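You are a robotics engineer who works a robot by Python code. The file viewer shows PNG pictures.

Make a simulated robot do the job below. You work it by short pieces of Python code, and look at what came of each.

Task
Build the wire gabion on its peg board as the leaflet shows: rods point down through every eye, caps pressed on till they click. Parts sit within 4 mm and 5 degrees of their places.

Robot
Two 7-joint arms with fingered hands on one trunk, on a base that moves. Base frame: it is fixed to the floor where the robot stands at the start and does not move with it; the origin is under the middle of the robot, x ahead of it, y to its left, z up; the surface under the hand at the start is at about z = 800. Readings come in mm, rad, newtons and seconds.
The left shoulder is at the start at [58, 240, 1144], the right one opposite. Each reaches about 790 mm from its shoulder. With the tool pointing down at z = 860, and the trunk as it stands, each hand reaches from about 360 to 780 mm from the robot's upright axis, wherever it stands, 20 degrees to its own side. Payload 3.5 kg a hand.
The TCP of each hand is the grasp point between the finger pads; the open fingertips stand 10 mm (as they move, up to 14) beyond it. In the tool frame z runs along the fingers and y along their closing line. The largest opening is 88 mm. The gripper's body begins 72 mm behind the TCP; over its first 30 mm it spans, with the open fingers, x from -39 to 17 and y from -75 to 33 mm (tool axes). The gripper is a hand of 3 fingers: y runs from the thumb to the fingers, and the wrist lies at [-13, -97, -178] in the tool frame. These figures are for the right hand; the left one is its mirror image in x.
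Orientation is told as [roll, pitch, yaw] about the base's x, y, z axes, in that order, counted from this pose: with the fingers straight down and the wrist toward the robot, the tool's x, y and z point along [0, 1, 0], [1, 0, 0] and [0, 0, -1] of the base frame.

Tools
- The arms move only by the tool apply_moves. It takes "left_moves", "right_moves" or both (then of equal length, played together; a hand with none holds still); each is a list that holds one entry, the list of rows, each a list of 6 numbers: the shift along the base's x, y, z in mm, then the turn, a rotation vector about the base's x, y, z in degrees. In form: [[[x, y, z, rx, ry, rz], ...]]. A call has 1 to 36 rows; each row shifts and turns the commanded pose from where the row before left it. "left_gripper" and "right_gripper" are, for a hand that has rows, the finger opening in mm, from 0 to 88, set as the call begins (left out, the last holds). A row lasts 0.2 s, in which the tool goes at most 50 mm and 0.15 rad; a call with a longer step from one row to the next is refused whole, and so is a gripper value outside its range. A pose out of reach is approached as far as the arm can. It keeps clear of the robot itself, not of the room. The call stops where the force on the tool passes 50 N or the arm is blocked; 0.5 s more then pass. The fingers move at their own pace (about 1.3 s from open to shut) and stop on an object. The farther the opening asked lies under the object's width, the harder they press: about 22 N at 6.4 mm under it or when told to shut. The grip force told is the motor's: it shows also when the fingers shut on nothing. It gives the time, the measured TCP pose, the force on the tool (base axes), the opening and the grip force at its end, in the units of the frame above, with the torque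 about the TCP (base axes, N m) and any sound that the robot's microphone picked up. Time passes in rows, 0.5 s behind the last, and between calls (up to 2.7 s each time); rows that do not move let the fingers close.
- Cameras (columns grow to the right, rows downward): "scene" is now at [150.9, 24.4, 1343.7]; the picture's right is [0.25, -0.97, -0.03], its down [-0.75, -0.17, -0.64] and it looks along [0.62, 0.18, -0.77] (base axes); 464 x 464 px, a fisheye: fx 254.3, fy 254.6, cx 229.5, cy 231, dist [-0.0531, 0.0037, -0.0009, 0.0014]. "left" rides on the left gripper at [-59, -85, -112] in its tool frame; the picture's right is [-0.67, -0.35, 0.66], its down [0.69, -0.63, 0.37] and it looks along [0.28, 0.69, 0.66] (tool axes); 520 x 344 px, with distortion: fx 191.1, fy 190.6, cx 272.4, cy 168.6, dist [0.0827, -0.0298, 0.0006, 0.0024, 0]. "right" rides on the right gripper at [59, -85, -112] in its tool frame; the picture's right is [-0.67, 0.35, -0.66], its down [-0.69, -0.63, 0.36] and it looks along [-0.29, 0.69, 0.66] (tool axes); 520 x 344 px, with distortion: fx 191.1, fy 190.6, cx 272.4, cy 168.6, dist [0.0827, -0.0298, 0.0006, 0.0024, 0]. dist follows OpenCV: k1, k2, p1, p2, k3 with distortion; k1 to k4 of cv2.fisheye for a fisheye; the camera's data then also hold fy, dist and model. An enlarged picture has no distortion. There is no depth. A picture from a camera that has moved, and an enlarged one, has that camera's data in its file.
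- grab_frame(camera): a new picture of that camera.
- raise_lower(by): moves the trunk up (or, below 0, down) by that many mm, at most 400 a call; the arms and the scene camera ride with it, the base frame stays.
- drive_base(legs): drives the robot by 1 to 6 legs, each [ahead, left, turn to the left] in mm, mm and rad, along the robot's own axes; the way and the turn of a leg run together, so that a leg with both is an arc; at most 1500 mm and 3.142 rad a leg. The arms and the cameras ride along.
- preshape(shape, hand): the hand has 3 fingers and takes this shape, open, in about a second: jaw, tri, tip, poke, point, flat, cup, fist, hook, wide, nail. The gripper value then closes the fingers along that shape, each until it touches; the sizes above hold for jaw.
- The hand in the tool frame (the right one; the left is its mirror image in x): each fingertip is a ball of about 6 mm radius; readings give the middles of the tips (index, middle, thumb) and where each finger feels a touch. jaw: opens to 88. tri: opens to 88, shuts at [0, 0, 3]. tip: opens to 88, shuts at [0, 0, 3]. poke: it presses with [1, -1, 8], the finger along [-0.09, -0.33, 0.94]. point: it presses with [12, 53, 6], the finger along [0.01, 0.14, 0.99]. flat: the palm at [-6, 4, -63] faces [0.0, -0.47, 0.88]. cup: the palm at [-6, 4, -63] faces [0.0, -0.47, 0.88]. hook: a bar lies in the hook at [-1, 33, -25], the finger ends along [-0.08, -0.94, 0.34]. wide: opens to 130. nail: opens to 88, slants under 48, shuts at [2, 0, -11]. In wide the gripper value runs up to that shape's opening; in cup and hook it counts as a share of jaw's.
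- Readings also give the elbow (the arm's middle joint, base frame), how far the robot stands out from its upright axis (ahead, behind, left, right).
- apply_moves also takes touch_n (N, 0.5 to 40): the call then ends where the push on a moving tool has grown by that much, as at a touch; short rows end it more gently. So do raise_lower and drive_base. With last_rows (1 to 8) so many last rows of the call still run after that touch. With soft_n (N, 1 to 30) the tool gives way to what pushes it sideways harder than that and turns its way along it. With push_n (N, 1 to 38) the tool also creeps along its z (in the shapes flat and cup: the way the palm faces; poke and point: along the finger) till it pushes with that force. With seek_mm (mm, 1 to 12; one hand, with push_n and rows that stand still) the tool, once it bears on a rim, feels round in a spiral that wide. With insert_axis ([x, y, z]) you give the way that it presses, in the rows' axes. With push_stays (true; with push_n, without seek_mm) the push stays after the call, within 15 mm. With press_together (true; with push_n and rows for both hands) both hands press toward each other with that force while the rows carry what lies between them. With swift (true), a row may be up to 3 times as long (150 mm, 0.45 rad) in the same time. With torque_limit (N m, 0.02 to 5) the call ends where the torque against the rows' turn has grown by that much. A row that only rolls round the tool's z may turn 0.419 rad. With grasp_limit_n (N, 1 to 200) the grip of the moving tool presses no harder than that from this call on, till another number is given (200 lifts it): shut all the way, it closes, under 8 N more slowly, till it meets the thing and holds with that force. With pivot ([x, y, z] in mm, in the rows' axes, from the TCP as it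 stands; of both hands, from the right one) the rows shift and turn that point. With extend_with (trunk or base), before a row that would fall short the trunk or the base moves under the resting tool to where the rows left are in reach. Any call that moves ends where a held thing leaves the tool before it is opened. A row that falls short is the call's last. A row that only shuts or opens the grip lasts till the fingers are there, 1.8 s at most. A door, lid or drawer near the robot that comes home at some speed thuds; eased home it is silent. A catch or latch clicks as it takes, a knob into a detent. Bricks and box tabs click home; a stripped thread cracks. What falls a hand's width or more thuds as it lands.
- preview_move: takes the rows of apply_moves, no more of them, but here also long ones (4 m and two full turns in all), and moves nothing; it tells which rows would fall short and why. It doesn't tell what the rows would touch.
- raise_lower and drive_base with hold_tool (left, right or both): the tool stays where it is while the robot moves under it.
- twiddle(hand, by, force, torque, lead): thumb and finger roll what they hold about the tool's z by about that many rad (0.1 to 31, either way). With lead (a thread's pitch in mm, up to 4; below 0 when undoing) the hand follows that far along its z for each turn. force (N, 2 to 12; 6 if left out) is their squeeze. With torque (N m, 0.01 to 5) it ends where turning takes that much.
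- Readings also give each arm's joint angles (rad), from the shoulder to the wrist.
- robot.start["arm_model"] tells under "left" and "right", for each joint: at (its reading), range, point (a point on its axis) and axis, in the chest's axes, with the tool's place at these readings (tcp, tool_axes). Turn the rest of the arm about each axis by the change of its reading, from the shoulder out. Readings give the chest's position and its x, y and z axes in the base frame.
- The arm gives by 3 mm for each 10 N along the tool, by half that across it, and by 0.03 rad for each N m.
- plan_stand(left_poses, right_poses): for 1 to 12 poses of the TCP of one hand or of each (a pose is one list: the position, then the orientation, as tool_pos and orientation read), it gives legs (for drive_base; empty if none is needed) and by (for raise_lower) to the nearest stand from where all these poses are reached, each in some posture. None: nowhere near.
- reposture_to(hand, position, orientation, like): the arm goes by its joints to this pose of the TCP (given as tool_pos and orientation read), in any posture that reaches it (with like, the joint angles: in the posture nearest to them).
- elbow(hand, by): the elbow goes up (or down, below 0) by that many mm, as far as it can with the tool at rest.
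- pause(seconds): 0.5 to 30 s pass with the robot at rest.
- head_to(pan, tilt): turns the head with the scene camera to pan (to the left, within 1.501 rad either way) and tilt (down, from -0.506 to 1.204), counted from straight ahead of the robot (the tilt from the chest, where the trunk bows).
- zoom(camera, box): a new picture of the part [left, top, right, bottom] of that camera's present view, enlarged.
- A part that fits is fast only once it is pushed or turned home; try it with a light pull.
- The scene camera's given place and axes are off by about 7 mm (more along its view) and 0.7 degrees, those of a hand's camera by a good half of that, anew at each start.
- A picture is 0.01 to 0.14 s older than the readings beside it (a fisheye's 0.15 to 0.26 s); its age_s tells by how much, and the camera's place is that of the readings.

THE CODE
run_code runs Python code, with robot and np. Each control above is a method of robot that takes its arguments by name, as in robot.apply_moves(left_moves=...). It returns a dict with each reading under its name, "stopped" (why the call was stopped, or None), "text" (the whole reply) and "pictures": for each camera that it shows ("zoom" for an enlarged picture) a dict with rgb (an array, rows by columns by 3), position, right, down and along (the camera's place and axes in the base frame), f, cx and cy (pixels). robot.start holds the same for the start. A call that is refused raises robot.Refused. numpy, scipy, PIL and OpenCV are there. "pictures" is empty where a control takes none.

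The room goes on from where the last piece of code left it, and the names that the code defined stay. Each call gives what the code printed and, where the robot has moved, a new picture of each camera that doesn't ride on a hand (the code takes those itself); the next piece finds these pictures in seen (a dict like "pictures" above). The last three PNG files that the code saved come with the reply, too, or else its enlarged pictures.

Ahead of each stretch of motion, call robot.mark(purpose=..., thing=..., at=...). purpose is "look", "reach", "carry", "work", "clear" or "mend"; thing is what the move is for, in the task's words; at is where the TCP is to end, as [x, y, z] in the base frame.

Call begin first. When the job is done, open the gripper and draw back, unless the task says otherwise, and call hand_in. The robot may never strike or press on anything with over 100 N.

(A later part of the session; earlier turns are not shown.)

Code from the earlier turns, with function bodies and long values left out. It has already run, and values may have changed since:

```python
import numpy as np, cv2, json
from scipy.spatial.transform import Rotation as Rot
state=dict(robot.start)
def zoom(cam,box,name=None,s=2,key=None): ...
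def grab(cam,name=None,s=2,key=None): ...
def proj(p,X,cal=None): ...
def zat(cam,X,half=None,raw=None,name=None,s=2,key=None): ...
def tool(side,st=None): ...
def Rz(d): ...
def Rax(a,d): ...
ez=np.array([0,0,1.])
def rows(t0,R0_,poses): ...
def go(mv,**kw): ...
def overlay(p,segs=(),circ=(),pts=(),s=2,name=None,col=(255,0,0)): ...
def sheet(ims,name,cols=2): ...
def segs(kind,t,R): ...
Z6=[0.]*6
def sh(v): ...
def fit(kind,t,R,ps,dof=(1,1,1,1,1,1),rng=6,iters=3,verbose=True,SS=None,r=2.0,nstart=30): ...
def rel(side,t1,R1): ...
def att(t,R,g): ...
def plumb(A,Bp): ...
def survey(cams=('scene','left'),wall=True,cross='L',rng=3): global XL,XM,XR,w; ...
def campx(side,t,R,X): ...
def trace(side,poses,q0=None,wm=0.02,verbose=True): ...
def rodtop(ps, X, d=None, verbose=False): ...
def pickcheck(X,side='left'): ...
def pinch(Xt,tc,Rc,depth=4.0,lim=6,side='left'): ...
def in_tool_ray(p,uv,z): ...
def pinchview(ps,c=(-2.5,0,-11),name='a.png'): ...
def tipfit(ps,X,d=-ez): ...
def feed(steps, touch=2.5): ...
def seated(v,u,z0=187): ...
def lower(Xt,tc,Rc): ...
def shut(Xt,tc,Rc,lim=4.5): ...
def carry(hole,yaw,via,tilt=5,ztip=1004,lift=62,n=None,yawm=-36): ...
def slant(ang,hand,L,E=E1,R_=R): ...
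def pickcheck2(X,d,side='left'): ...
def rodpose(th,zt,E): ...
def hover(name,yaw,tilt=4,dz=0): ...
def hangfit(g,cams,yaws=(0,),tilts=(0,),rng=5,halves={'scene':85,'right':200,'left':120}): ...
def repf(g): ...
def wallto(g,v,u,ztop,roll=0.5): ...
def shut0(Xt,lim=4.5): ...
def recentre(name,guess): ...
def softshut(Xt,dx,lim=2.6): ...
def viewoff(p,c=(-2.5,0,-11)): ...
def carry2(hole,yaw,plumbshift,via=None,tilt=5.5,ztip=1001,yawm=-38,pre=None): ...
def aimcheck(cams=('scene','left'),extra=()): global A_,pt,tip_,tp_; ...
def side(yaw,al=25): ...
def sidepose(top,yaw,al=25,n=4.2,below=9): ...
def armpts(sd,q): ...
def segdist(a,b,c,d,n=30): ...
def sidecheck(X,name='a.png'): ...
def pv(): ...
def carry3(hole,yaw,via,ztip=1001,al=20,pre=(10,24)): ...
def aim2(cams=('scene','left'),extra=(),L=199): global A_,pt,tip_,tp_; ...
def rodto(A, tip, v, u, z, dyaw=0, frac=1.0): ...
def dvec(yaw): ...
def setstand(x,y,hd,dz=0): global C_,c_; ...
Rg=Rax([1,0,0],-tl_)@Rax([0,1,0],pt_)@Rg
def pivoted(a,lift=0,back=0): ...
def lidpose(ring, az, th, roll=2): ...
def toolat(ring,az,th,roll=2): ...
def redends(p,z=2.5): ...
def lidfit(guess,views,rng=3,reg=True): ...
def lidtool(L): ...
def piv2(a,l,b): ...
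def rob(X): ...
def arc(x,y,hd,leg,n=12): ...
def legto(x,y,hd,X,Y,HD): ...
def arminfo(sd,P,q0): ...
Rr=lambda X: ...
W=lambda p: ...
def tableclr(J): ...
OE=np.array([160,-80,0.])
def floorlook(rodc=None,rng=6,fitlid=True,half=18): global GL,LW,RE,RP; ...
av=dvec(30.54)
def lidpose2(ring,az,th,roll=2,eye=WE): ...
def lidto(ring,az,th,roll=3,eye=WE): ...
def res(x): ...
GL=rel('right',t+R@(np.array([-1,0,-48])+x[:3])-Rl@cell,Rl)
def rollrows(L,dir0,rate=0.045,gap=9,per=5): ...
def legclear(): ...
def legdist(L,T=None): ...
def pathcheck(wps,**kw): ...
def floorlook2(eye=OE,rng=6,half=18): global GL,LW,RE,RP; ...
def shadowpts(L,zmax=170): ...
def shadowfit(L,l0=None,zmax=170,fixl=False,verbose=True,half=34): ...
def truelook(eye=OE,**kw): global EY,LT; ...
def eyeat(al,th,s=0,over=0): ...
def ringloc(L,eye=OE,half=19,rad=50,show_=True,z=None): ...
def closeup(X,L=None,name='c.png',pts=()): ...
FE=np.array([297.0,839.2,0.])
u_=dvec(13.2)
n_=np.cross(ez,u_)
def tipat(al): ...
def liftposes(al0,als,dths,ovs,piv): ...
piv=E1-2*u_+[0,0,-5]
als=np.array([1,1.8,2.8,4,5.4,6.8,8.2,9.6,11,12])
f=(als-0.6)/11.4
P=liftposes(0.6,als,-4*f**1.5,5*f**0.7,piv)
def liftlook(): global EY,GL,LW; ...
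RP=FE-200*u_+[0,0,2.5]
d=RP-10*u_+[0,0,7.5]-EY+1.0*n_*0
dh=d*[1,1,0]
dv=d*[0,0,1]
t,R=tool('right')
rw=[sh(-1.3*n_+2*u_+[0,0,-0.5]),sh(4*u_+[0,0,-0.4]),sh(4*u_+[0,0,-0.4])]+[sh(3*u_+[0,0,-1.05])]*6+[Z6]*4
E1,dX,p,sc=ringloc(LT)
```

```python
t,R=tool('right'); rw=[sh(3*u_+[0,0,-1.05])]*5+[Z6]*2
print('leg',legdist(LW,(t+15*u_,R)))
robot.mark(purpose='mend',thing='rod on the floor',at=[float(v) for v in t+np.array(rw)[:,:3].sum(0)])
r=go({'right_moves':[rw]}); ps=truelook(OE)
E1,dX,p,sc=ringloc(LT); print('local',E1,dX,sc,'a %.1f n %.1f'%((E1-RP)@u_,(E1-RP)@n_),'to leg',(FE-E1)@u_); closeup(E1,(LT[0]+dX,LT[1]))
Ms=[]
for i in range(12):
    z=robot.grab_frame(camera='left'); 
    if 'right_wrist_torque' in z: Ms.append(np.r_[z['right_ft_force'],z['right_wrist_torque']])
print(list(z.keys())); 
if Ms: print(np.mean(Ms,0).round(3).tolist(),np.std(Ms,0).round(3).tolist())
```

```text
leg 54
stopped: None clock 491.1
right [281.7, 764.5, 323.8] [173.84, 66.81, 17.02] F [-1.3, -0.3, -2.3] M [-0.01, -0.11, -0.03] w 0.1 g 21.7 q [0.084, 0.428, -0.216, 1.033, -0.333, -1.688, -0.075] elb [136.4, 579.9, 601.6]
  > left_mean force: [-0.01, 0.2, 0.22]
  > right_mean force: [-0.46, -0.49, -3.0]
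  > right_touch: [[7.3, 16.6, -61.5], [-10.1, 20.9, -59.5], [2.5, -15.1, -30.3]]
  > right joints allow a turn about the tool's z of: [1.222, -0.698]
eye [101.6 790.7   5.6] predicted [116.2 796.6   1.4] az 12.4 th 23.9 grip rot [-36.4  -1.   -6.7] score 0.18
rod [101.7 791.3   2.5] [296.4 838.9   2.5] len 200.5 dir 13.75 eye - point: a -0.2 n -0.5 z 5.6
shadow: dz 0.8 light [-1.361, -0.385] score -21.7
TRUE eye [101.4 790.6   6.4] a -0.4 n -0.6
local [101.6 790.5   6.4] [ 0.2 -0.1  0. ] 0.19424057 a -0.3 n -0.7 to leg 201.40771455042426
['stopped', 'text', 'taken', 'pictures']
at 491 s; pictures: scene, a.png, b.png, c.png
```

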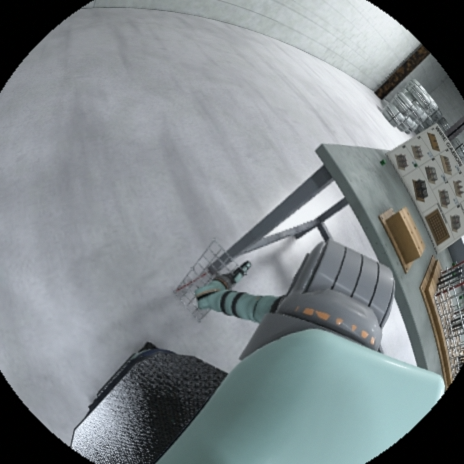

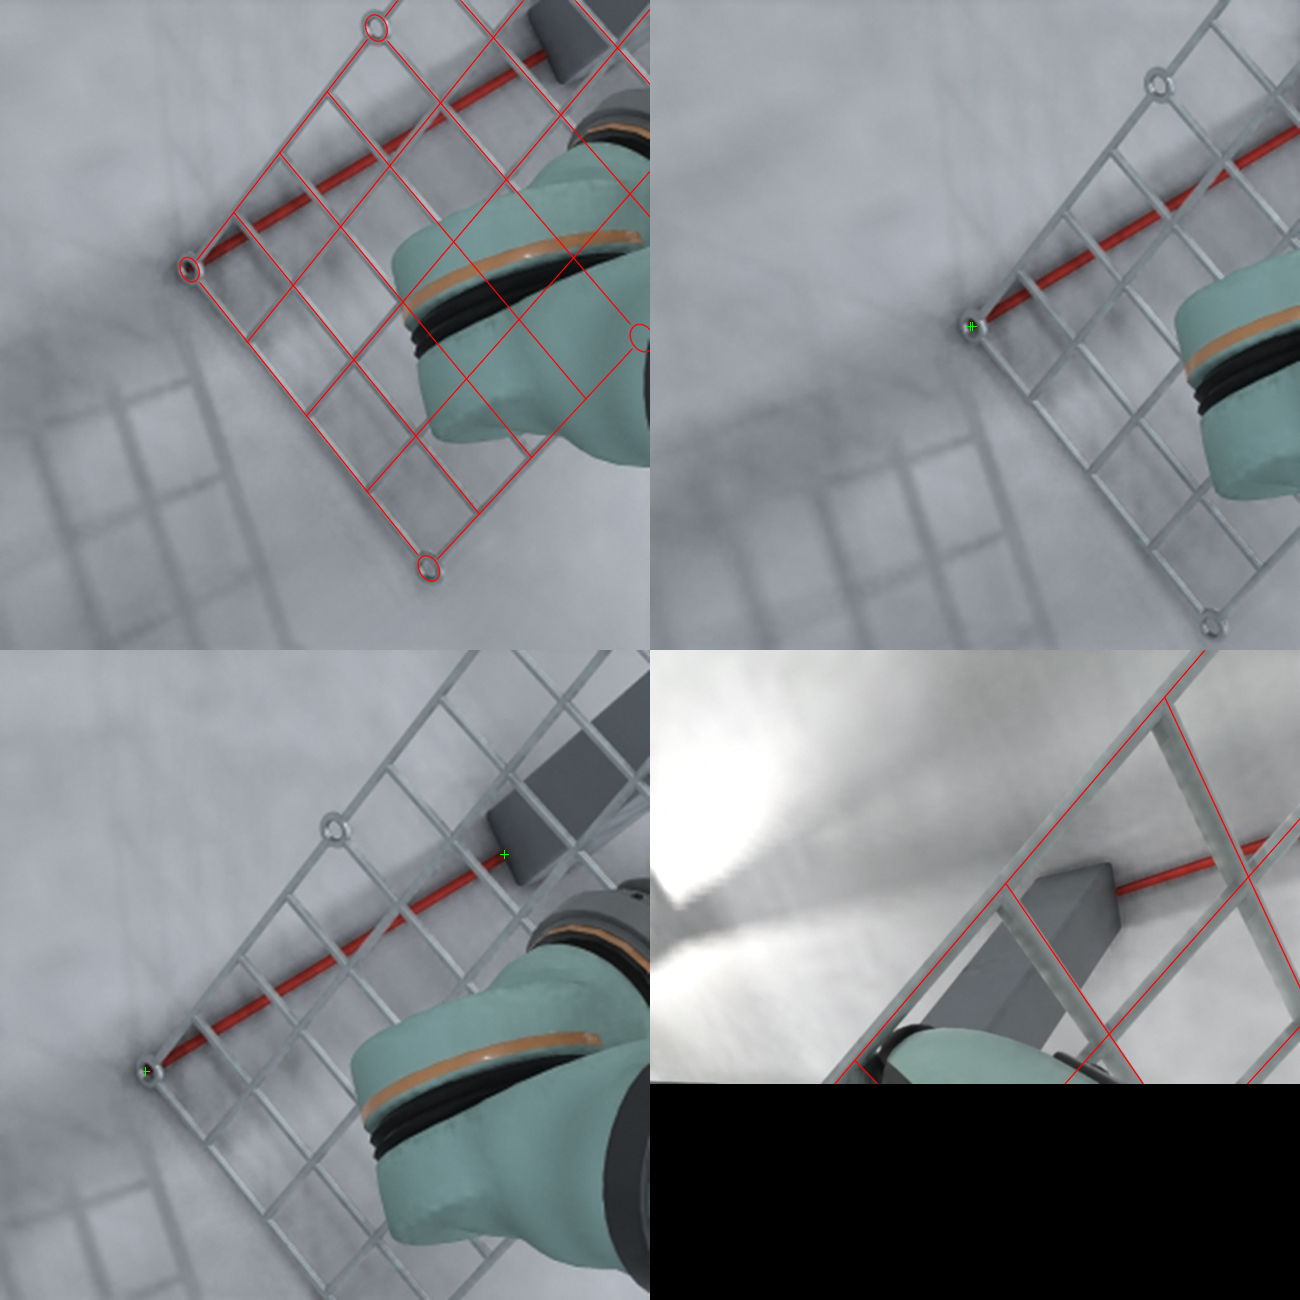

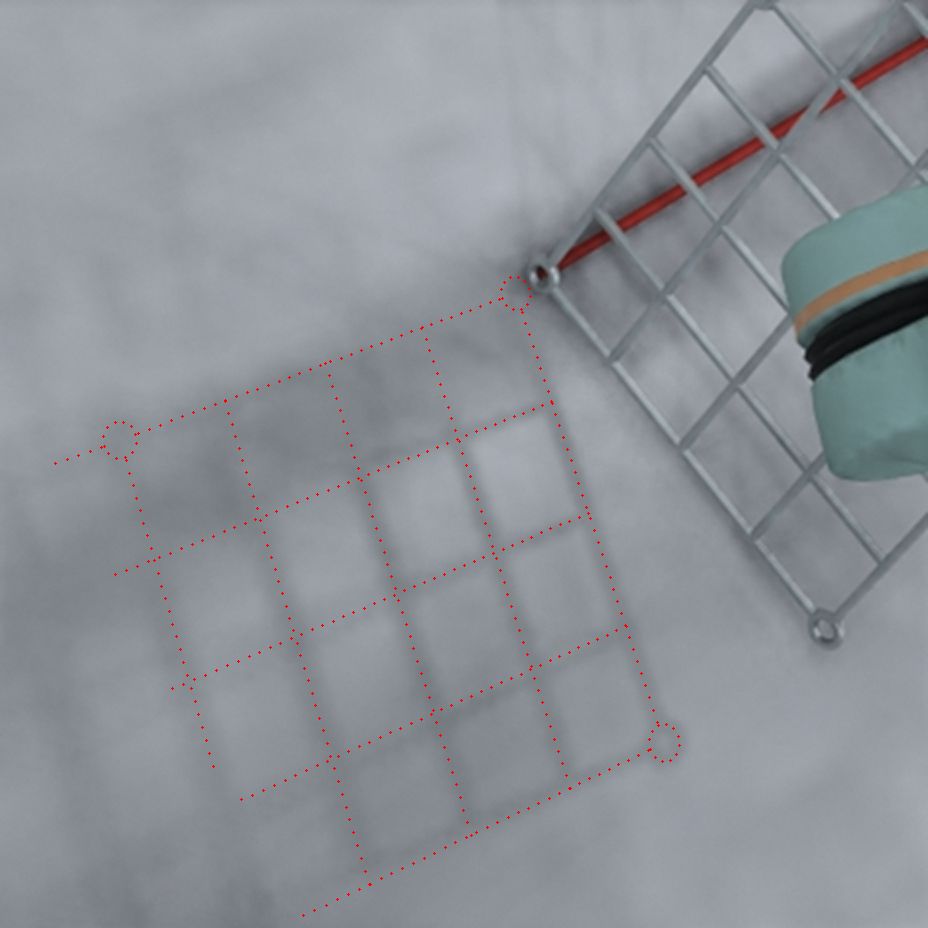

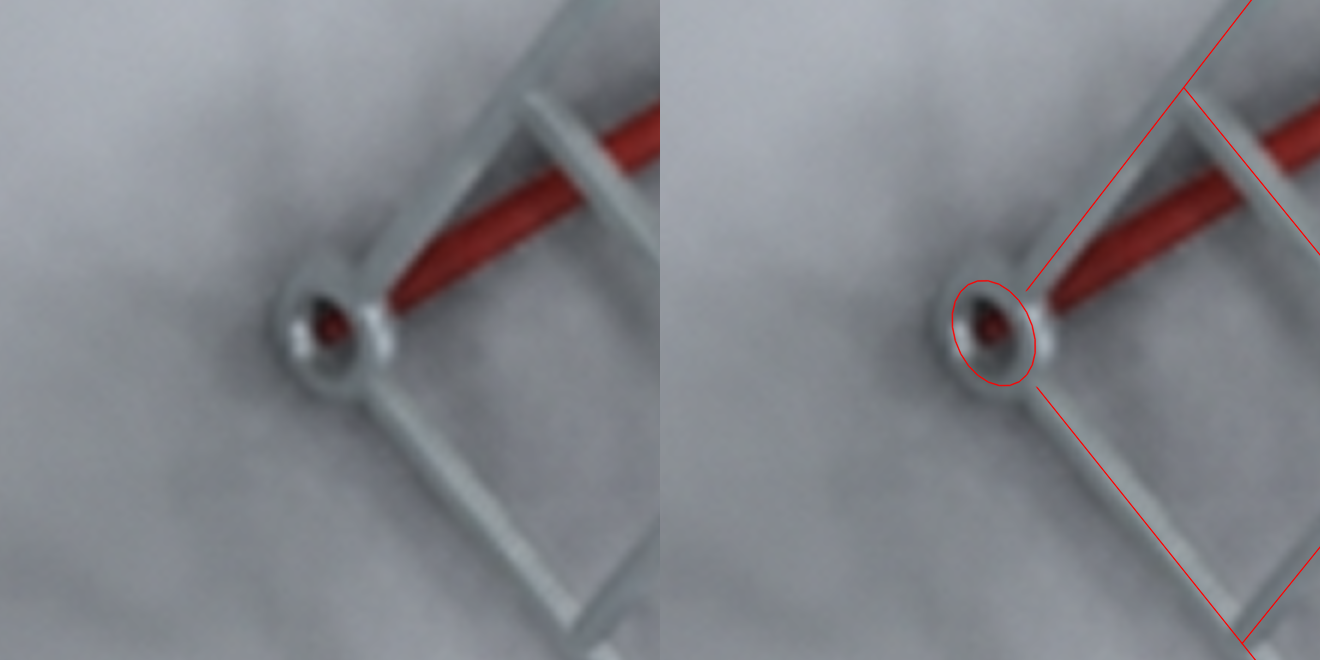

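```python
u_=dvec(13.7); n_=np.cross(ez,u_); FE=np.array([296.4,838.9,0.])
piv=E1-2*u_+[0,0,-5]
als=np.array([0.5,1.5,3,4.8,6.6,8.4,9.5,10]); f=als/10
P=liftposes(0,als,0*f,5*f**0.6,piv); t,R=tool('right')
print(np.round(rows(t,R,P),1)[:,:3].tolist(),legdist(att(*P[-1],GL),P[-1]))
robot.mark(purpose='mend',thing='rod on the floor',at=[float(v) for v in P[-1][0]])
r=go({'right_moves':[rows(t,R,P)]}); liftlook()
```

```text
[[0.8, 0.2, 1.7], [0.8, 0.2, 3.5], [0.9, 0.2, 5.2], [1.1, 0.3, 6.3], [1.2, 0.3, 6.2], [1.3, 0.3, 6.2], [0.9, 0.2, 3.8], [0.4, 0.1, 1.7]] 52
stopped: None clock 492.9
right [288.7, 766.8, 358.1] [173.72, 66.52, 16.84] F [0.1, 0.4, -3.6] M [0.01, -0.27, 0.01] w 0.1 g 22.3 q [-0.026, 0.461, -0.164, 1.251, -0.297, -1.749, -0.154] elb [160.7, 559.8, 624.1]
  > right_touch: [[7.1, 16.5, -61.3], [-10.4, 20.6, -59.8], [2.1, -14.6, -30.8]]
  > right joints allow a turn about the tool's z of: [1.396, -1.047]
eye [118.  794.8  34.4] pred [110.3 793.5  39. ] az 10.9 th 22.2 grip rot [-35.2   0.3  -7.5] dist 187.0 al 10.6 n -0.6
at 493 s; pictures: scene, a.png
```

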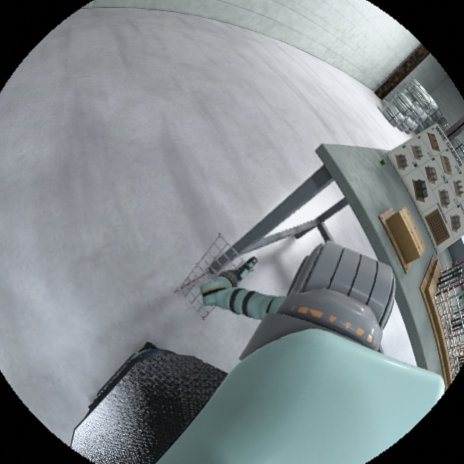

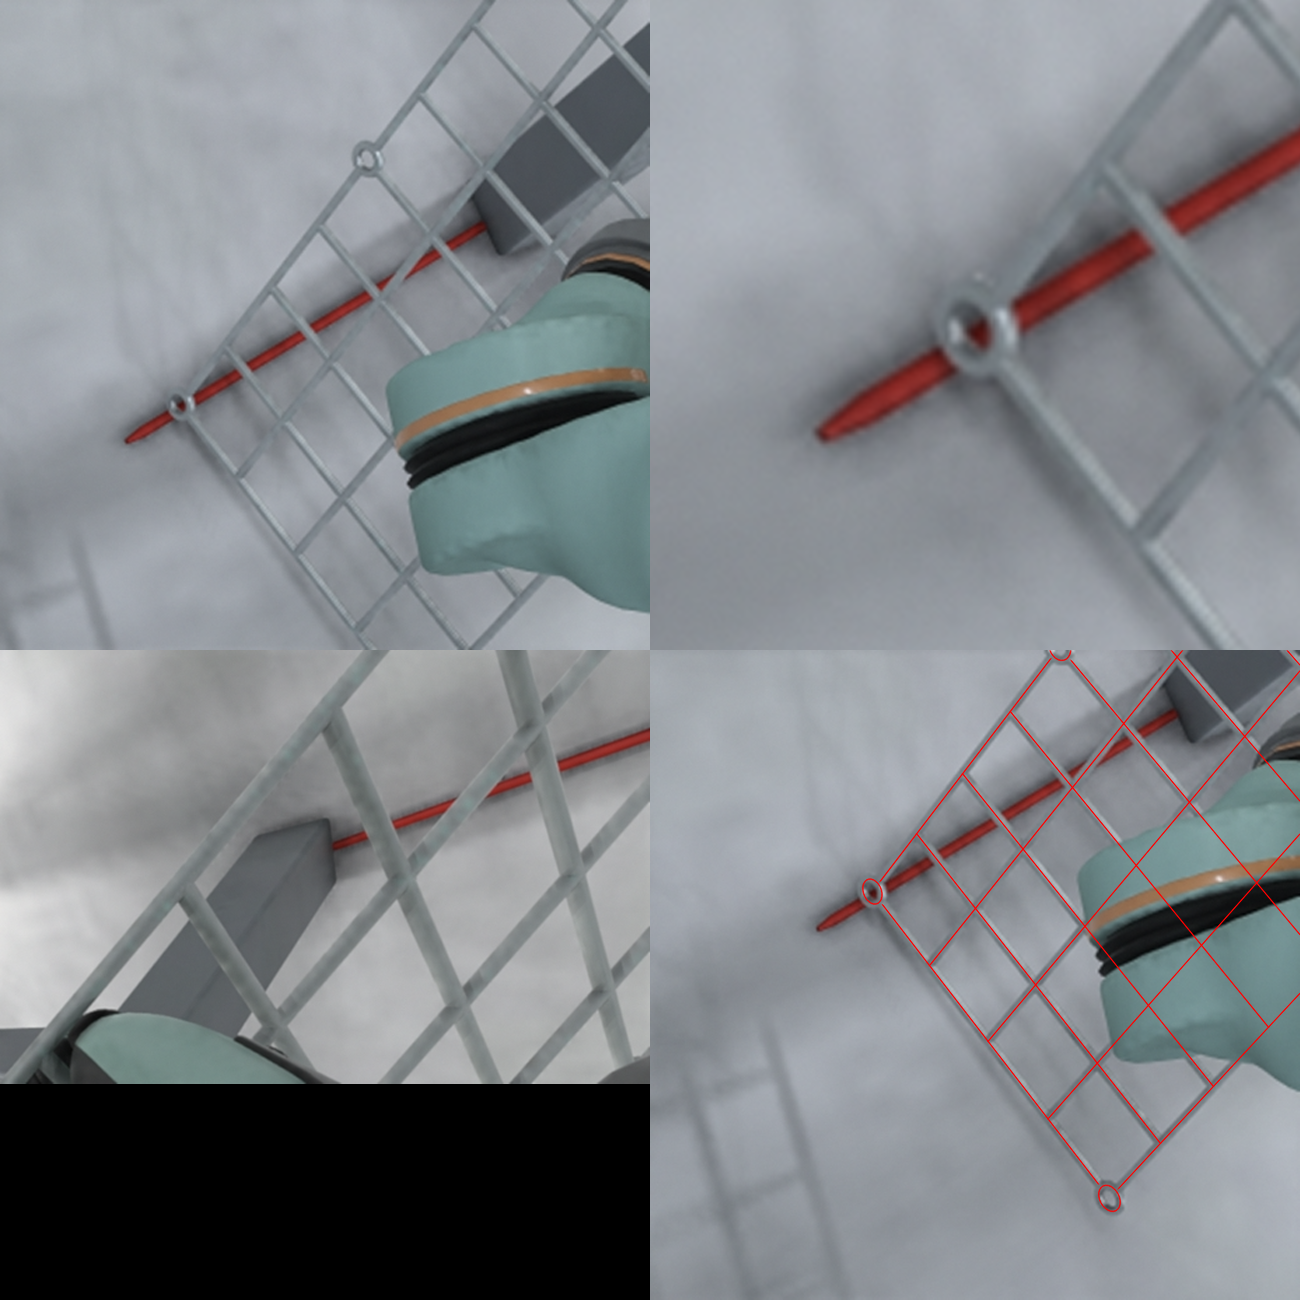

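```python
RP=FE-200*u_+[0,0,2.5]; RE=FE+[0,0,2.5]
t,R=tool('right'); d=RP-9*u_+[0,0,8.0]-EY; print(d)
Q=Rz(3); Tn=(EY+d+Q@(t-EY),Q@R)
P=[]
for fh,fv in [(0.25,0.08),(0.65,0.3),(0.93,0.6),(1,0.85),(1,0.96),(1,1)]:
    Qk=Rz(3*fh); P.append((EY+d*[fh,fh,fv]+Qk@(t-EY),Qk@R))
robot.mark(purpose='mend',thing='rod on the floor',at=[float(v) for v in Tn[0]])
r=go({'right_moves':[rows(t,R,P)+[Z6]]}); ps=truelook(OE)
E1,dX,p,sc=ringloc(LT); print('local',E1,dX,sc,'a %.1f n %.1f'%((E1-RP)@u_,(E1-RP)@n_),'to leg',(FE-E1)@u_); closeup(E1,(LT[0]+dX,LT[1]))
z=zat('right',LW[0]+LW[1]@[-160,80,0],half=40,name='b.png')
```

```text
[-24.6  -5.4 -23.9]
stopped: None clock 494.4
right [266.3, 768.5, 335.5] [173.55, 66.46, 19.82] F [-1.1, 0.4, -2.5] M [-0.01, -0.26, -0.01] w 0.1 g 21.8 q [0.049, 0.424, -0.222, 1.129, -0.36, -1.728, -0.105] elb [140.5, 569.6, 604.4]
  > right_touch: [[7.3, 17.6, -61.4], [-10.1, 20.9, -59.3], [2.1, -15.4, -31.1]]
  > right joints allow a turn about the tool's z of: [1.222, -0.873]
eye [ 94.8 788.7  13.4] predicted [ 94.7 786.9  11.5] az 14.1 th 22.0 grip rot [-35.1   0.3  -7.4] score 0.20
rod [105.2 792.2   2.5] [296.4 839.    2.5] len 196.8 dir 13.75 eye - point: a -10.9 n -0.9 z 13.4
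shadow: dz 0.1 light [-1.354, -0.371] score -22.5
TRUE eye [ 94.8 788.7  13.5] a -11.0 n -0.9
local [ 95.  788.6  13.5] [ 0.2 -0.1  0. ] 0.18657611 a -10.8 n -1.1 to leg 207.6204935820321
at 494 s; pictures: scene, a.png, c.png, b.png
```

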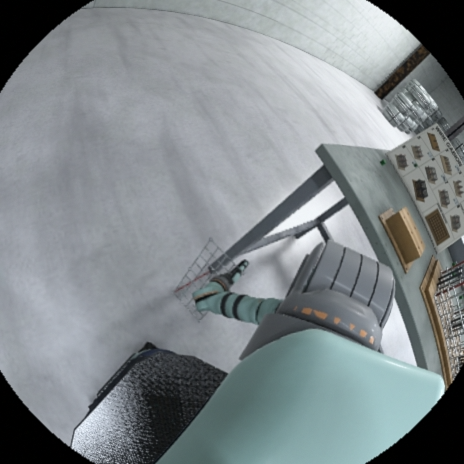

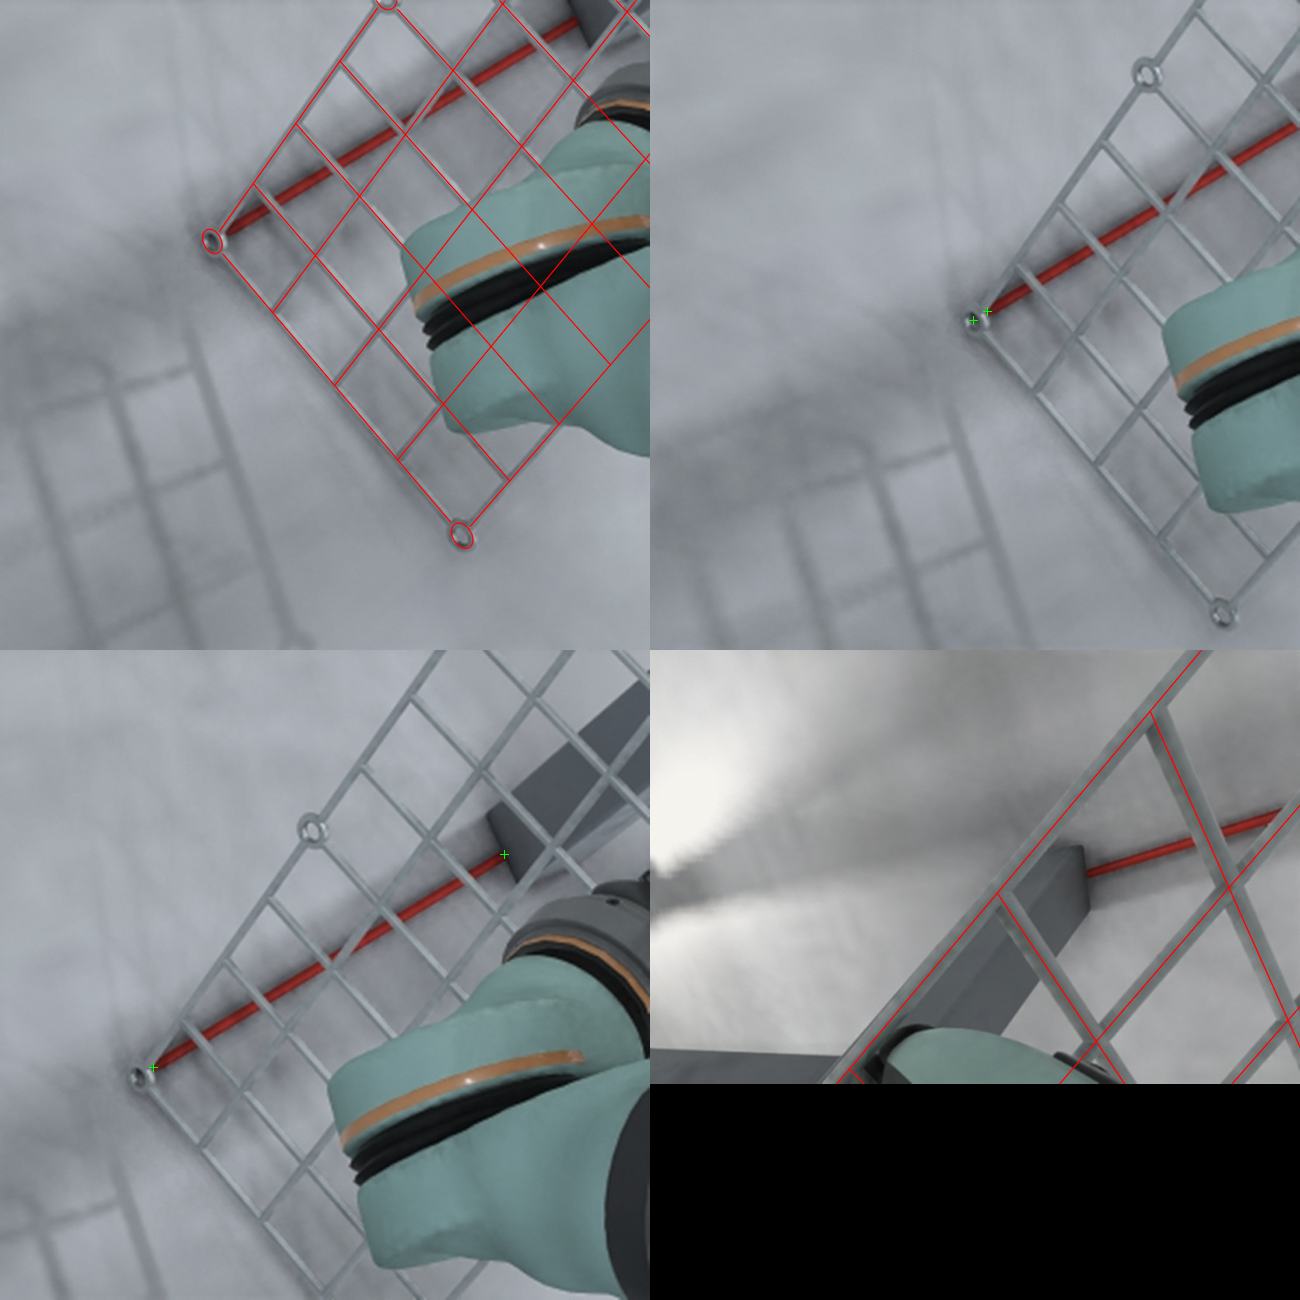

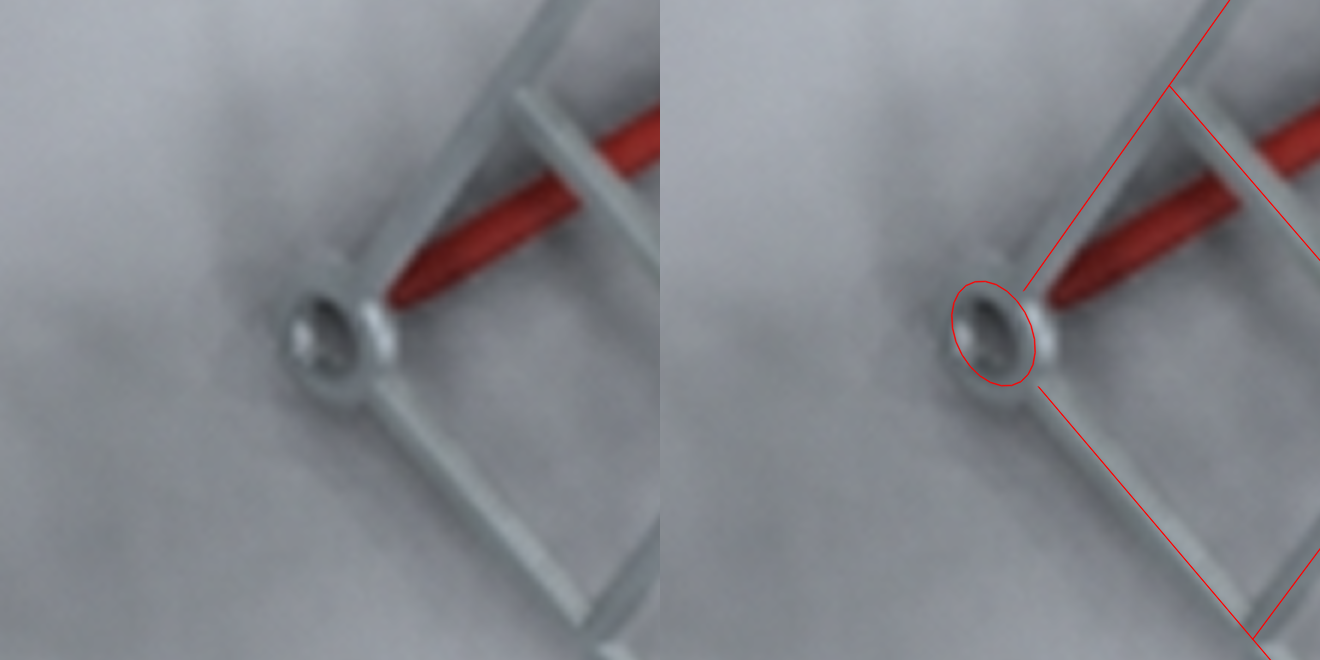

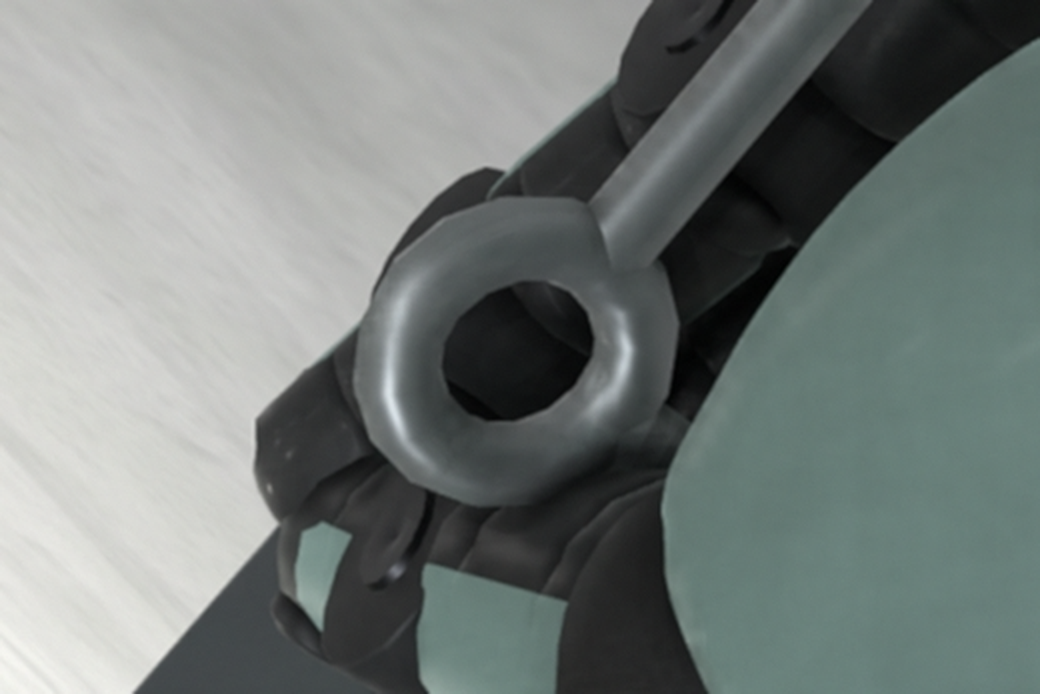

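```python
RP=FE-200*u_+[0,0,2.5]; print((E1-RP)@u_,(E1-RP)@n_)
def leanrows(th0,th1,step=1.0,lat=0.0,extra=0.01):
    rw=[]; n=int(round((th1-th0)/step)); 
    for th in th0+(np.arange(n)+0.5)*(th1-th0)/n:
        s=5.2*(th1-th0)/n; a=np.radians(th); rw.append(sh(s*np.cos(a)*(u_+lat*n_)+[0,0,-s*(np.sin(a)+extra)]))
    return rw
t,R=tool('right'); rw=[sh(0.7*n_+[0,0,-3.5]),sh(0.5*n_+u_+[0,0,-2.6]),sh(3*u_+[0,0,-0.9]),sh(3*u_+[0,0,-0.1])]+leanrows(22,28,0.75,lat=0.05)+[Z6]*2
print(np.array(rw)[:,:3].sum(0))
robot.mark(purpose='mend',thing='rod on the floor',at=[float(v) for v in t+np.array(rw)[:,:3].sum(0)])
r=go({'right_moves':[rw]}); ps=truelook(OE)
E1,dX,p,sc=ringloc(LT); print('local',E1,dX,sc,'a %.1f n %.1f'%((E1-RP)@u_,(E1-RP)@n_),'to leg',(FE-E1)@u_,'legdist',legdist(LW,tool('right'))); closeup(E1,(LT[0]+dX,LT[1]))
def dM():
    t,R=tool('right'); Mg=np.cross((LW[0]-t)/1000,[0,0,-2.85]); M=np.array(state['right_wrist_torque']); print('extra torque about n %.3f -> push %.2f N'%((M-Mg)@n_,(M-Mg)@n_/((t[2]-EY[2])/1000)))
dM()
```

```text
-7.620493582032123 -1.1696212470234781
[ 33.6  10.9 -20.6]
stopped: None clock 497.3
right [299.2, 780.1, 313.9] [173.84, 66.92, 20.11] F [0.5, -1.6, -0.8] M [-0.04, -0.04, 0.03] w 0.1 g 22.2 q [0.131, 0.464, -0.258, 0.906, -0.38, -1.576, -0.054] elb [136.7, 592.7, 600.0]
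  > left_mean force: [-0.38, -0.31, 0.03]
  > right_mean force: [0.96, -0.49, -0.36]
  > right_touch: [[6.8, 17.2, -60.2], [-10.0, 19.3, -59.7], [2.2, -12.2, -28.2]]
  > right joints allow a turn about the tool's z of: [1.047, -0.524]
eye [ 99.8 791.8   7.5] predicted [125.1 800.   -6.8] az 14.2 th 28.4 grip rot [-40.9  -0.4  -6.4] score 0.20
rod [101.7 791.4   2.5] [292.2 837.9   2.5] len 196.1 dir 13.72 eye - point: a -1.7 n 0.8 z 7.5
shadow: dz -0.6 light [-1.359, -0.378] score -21.8
TRUE eye [100.  791.9   6.9] a -1.5 n 0.9
local [100.4 791.9   6.9] [ 0.4 -0.   0. ] 0.17686439 a -1.2 n 0.8 to leg 201.5828383559057 legdist 38
extra torque about n 0.278 -> push 0.91 N
at 497 s; pictures: scene, a.png, b.png, c.png
```

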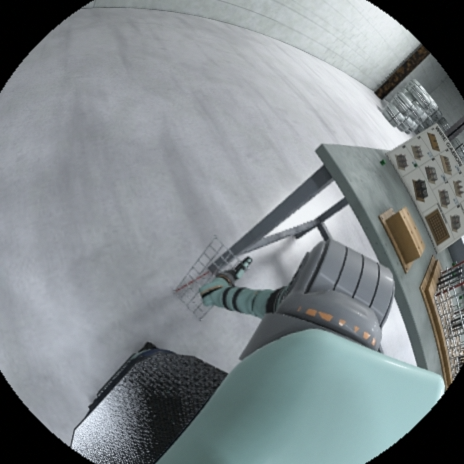

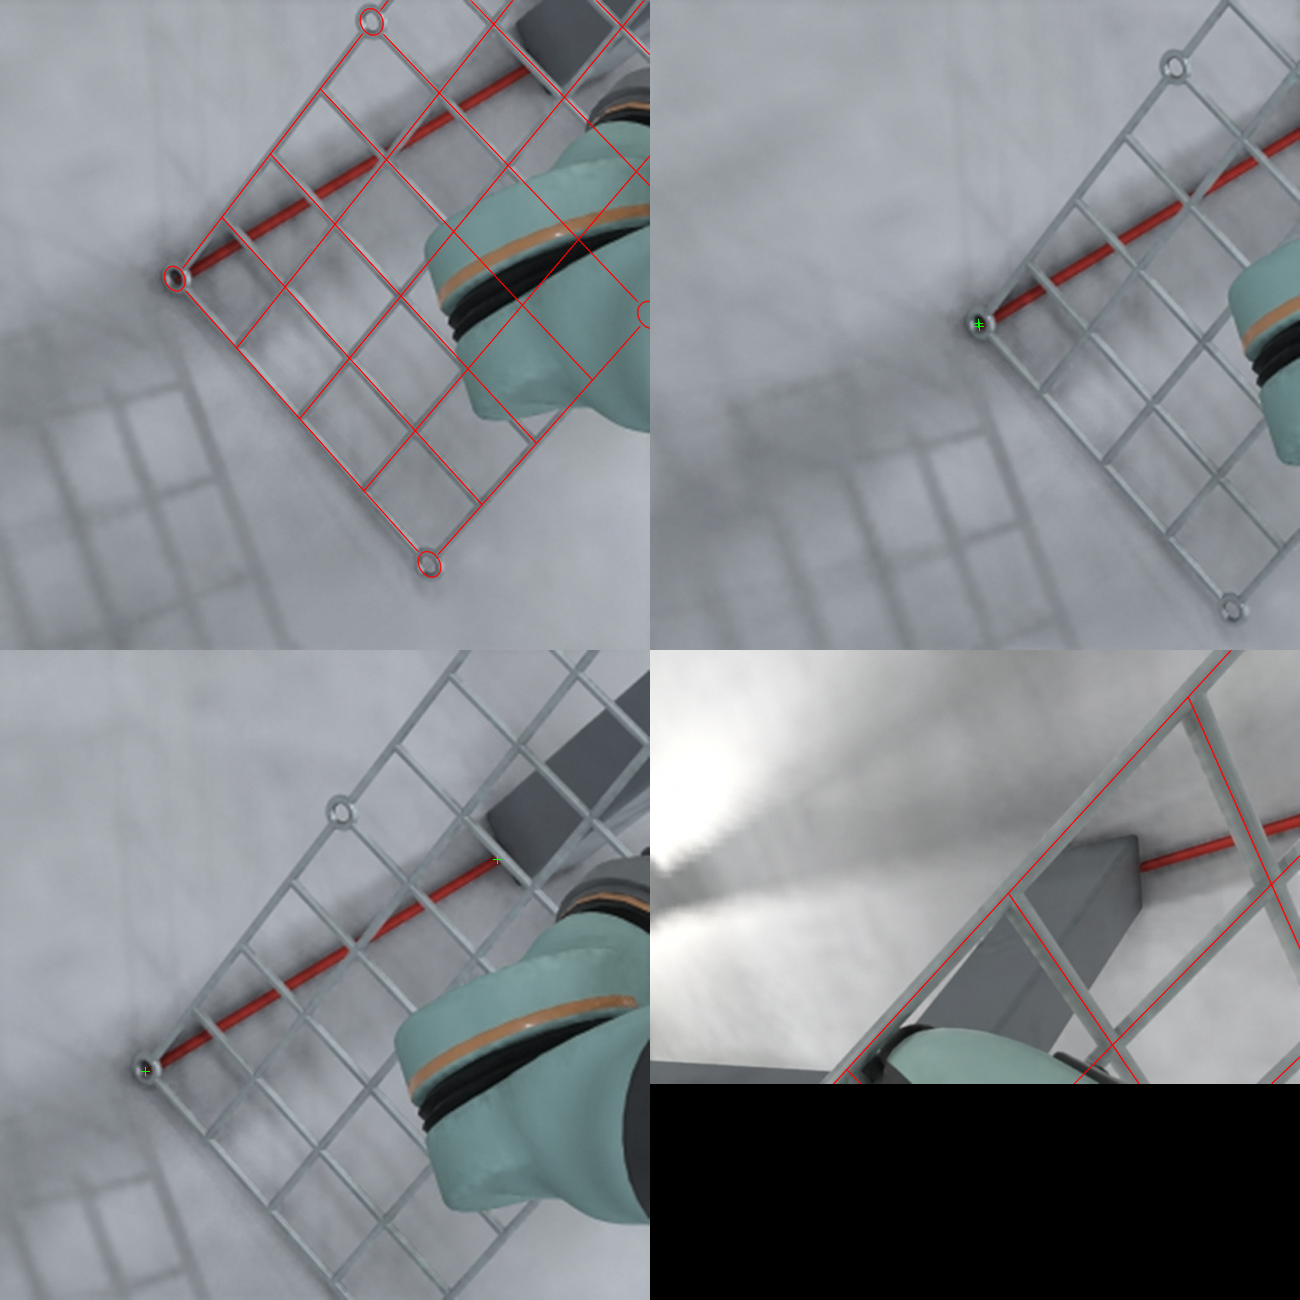

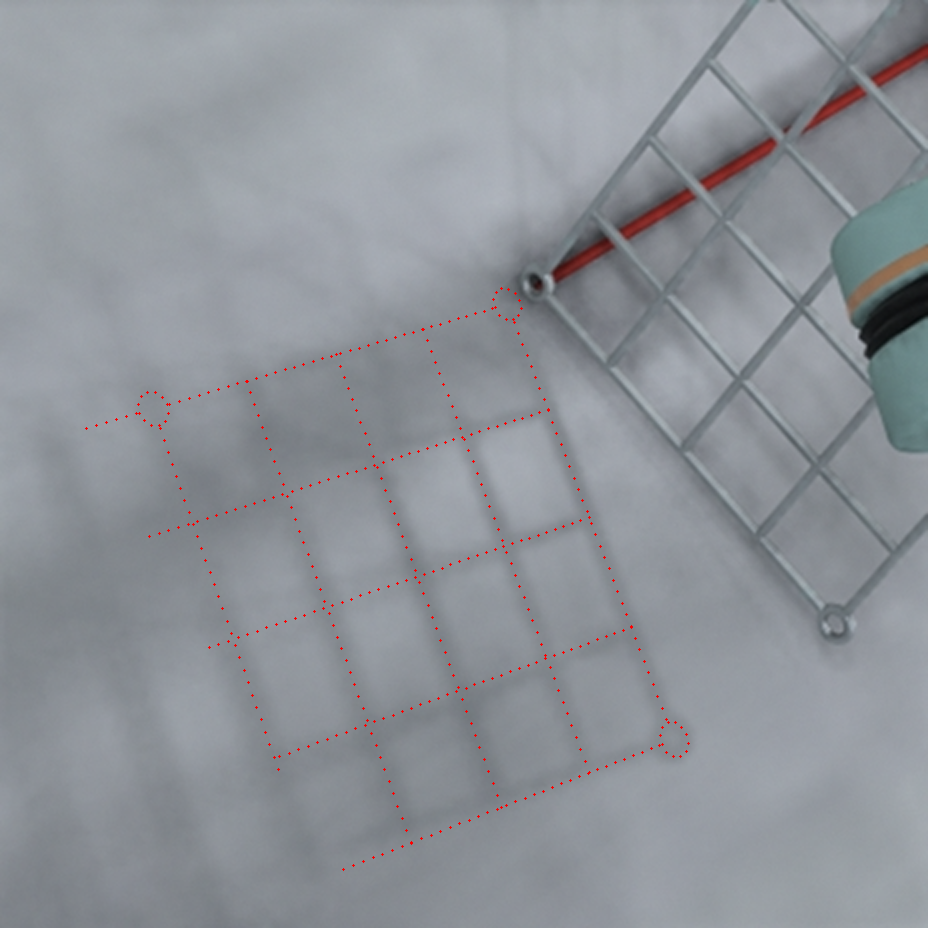

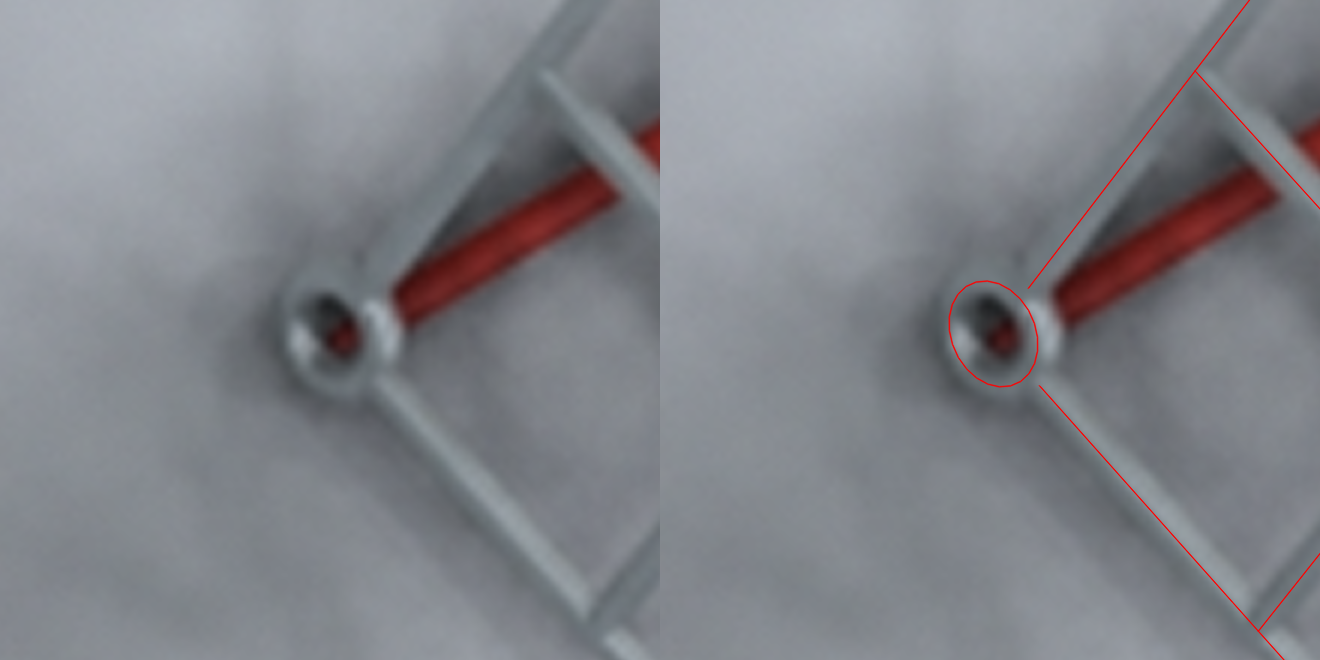

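```python
t,R=tool('right'); rw=leanrows(28.4,32.5,0.7,lat=0.0,extra=-0.06)+[Z6]*3
print(np.array(rw)[:,:3].sum(0))
robot.mark(purpose='mend',thing='rod on the floor',at=[float(v) for v in t+np.array(rw)[:,:3].sum(0)])
r=go({'right_moves':[rw]}); ps=truelook(OE)
E1,dX,p,sc=ringloc(LT); print('local',E1,dX,sc,'a %.1f n %.1f'%((E1-RP)@u_,(E1-RP)@n_),'to leg',(FE-E1)@u_,'legdist',legdist(LW,tool('right'))); closeup(E1,(LT[0]+dX,LT[1])); dM()
grab('right','b.png',2)
```

```text
[17.9  4.4 -9.5]
stopped: None clock 499.2
right [317.4, 783.4, 305.2] [173.78, 66.58, 20.11] F [0.2, 0.8, -0.9] M [0.02, -0.07, 0.0] w 0.1 g 22.1 q [0.192, 0.473, -0.286, 0.747, -0.407, -1.491, -0.009] elb [124.8, 613.6, 593.9]
  > left_mean force: [-0.06, 0.2, 0.01]
  > right_mean force: [0.09, -0.22, -1.64]
  > right_touch: [[7.1, 16.5, -60.1], [-10.1, 19.9, -59.3], [2.7, -9.7, -26.0]]
  > right joints allow a turn about the tool's z of: [0.873, -0.349]
eye [102.  790.2   6.3] predicted [119.8 795.5  -2.3] az 11.6 th 32.0 grip rot [-45.2   0.9  -7.2] score 0.20
rod [102.3 789.4   2.5] [296.5 839.    2.5] len 200.4 dir 14.32 eye - point: a -0.0 n 0.8 z 6.3
shadow: dz -0.1 light [-1.351, -0.353] score -21.1
TRUE eye [102.1 790.2   6.2] a 0.0 n 0.8
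local [102.1 789.9   6.2] [ 0.  -0.3  0. ] 0.17267585 a -0.0 n 0.5 to leg 200.36611730035557 legdist 25
extra torque about n 0.258 -> push 0.86 N
at 499 s; pictures: scene, a.png, c.png, b.png
```

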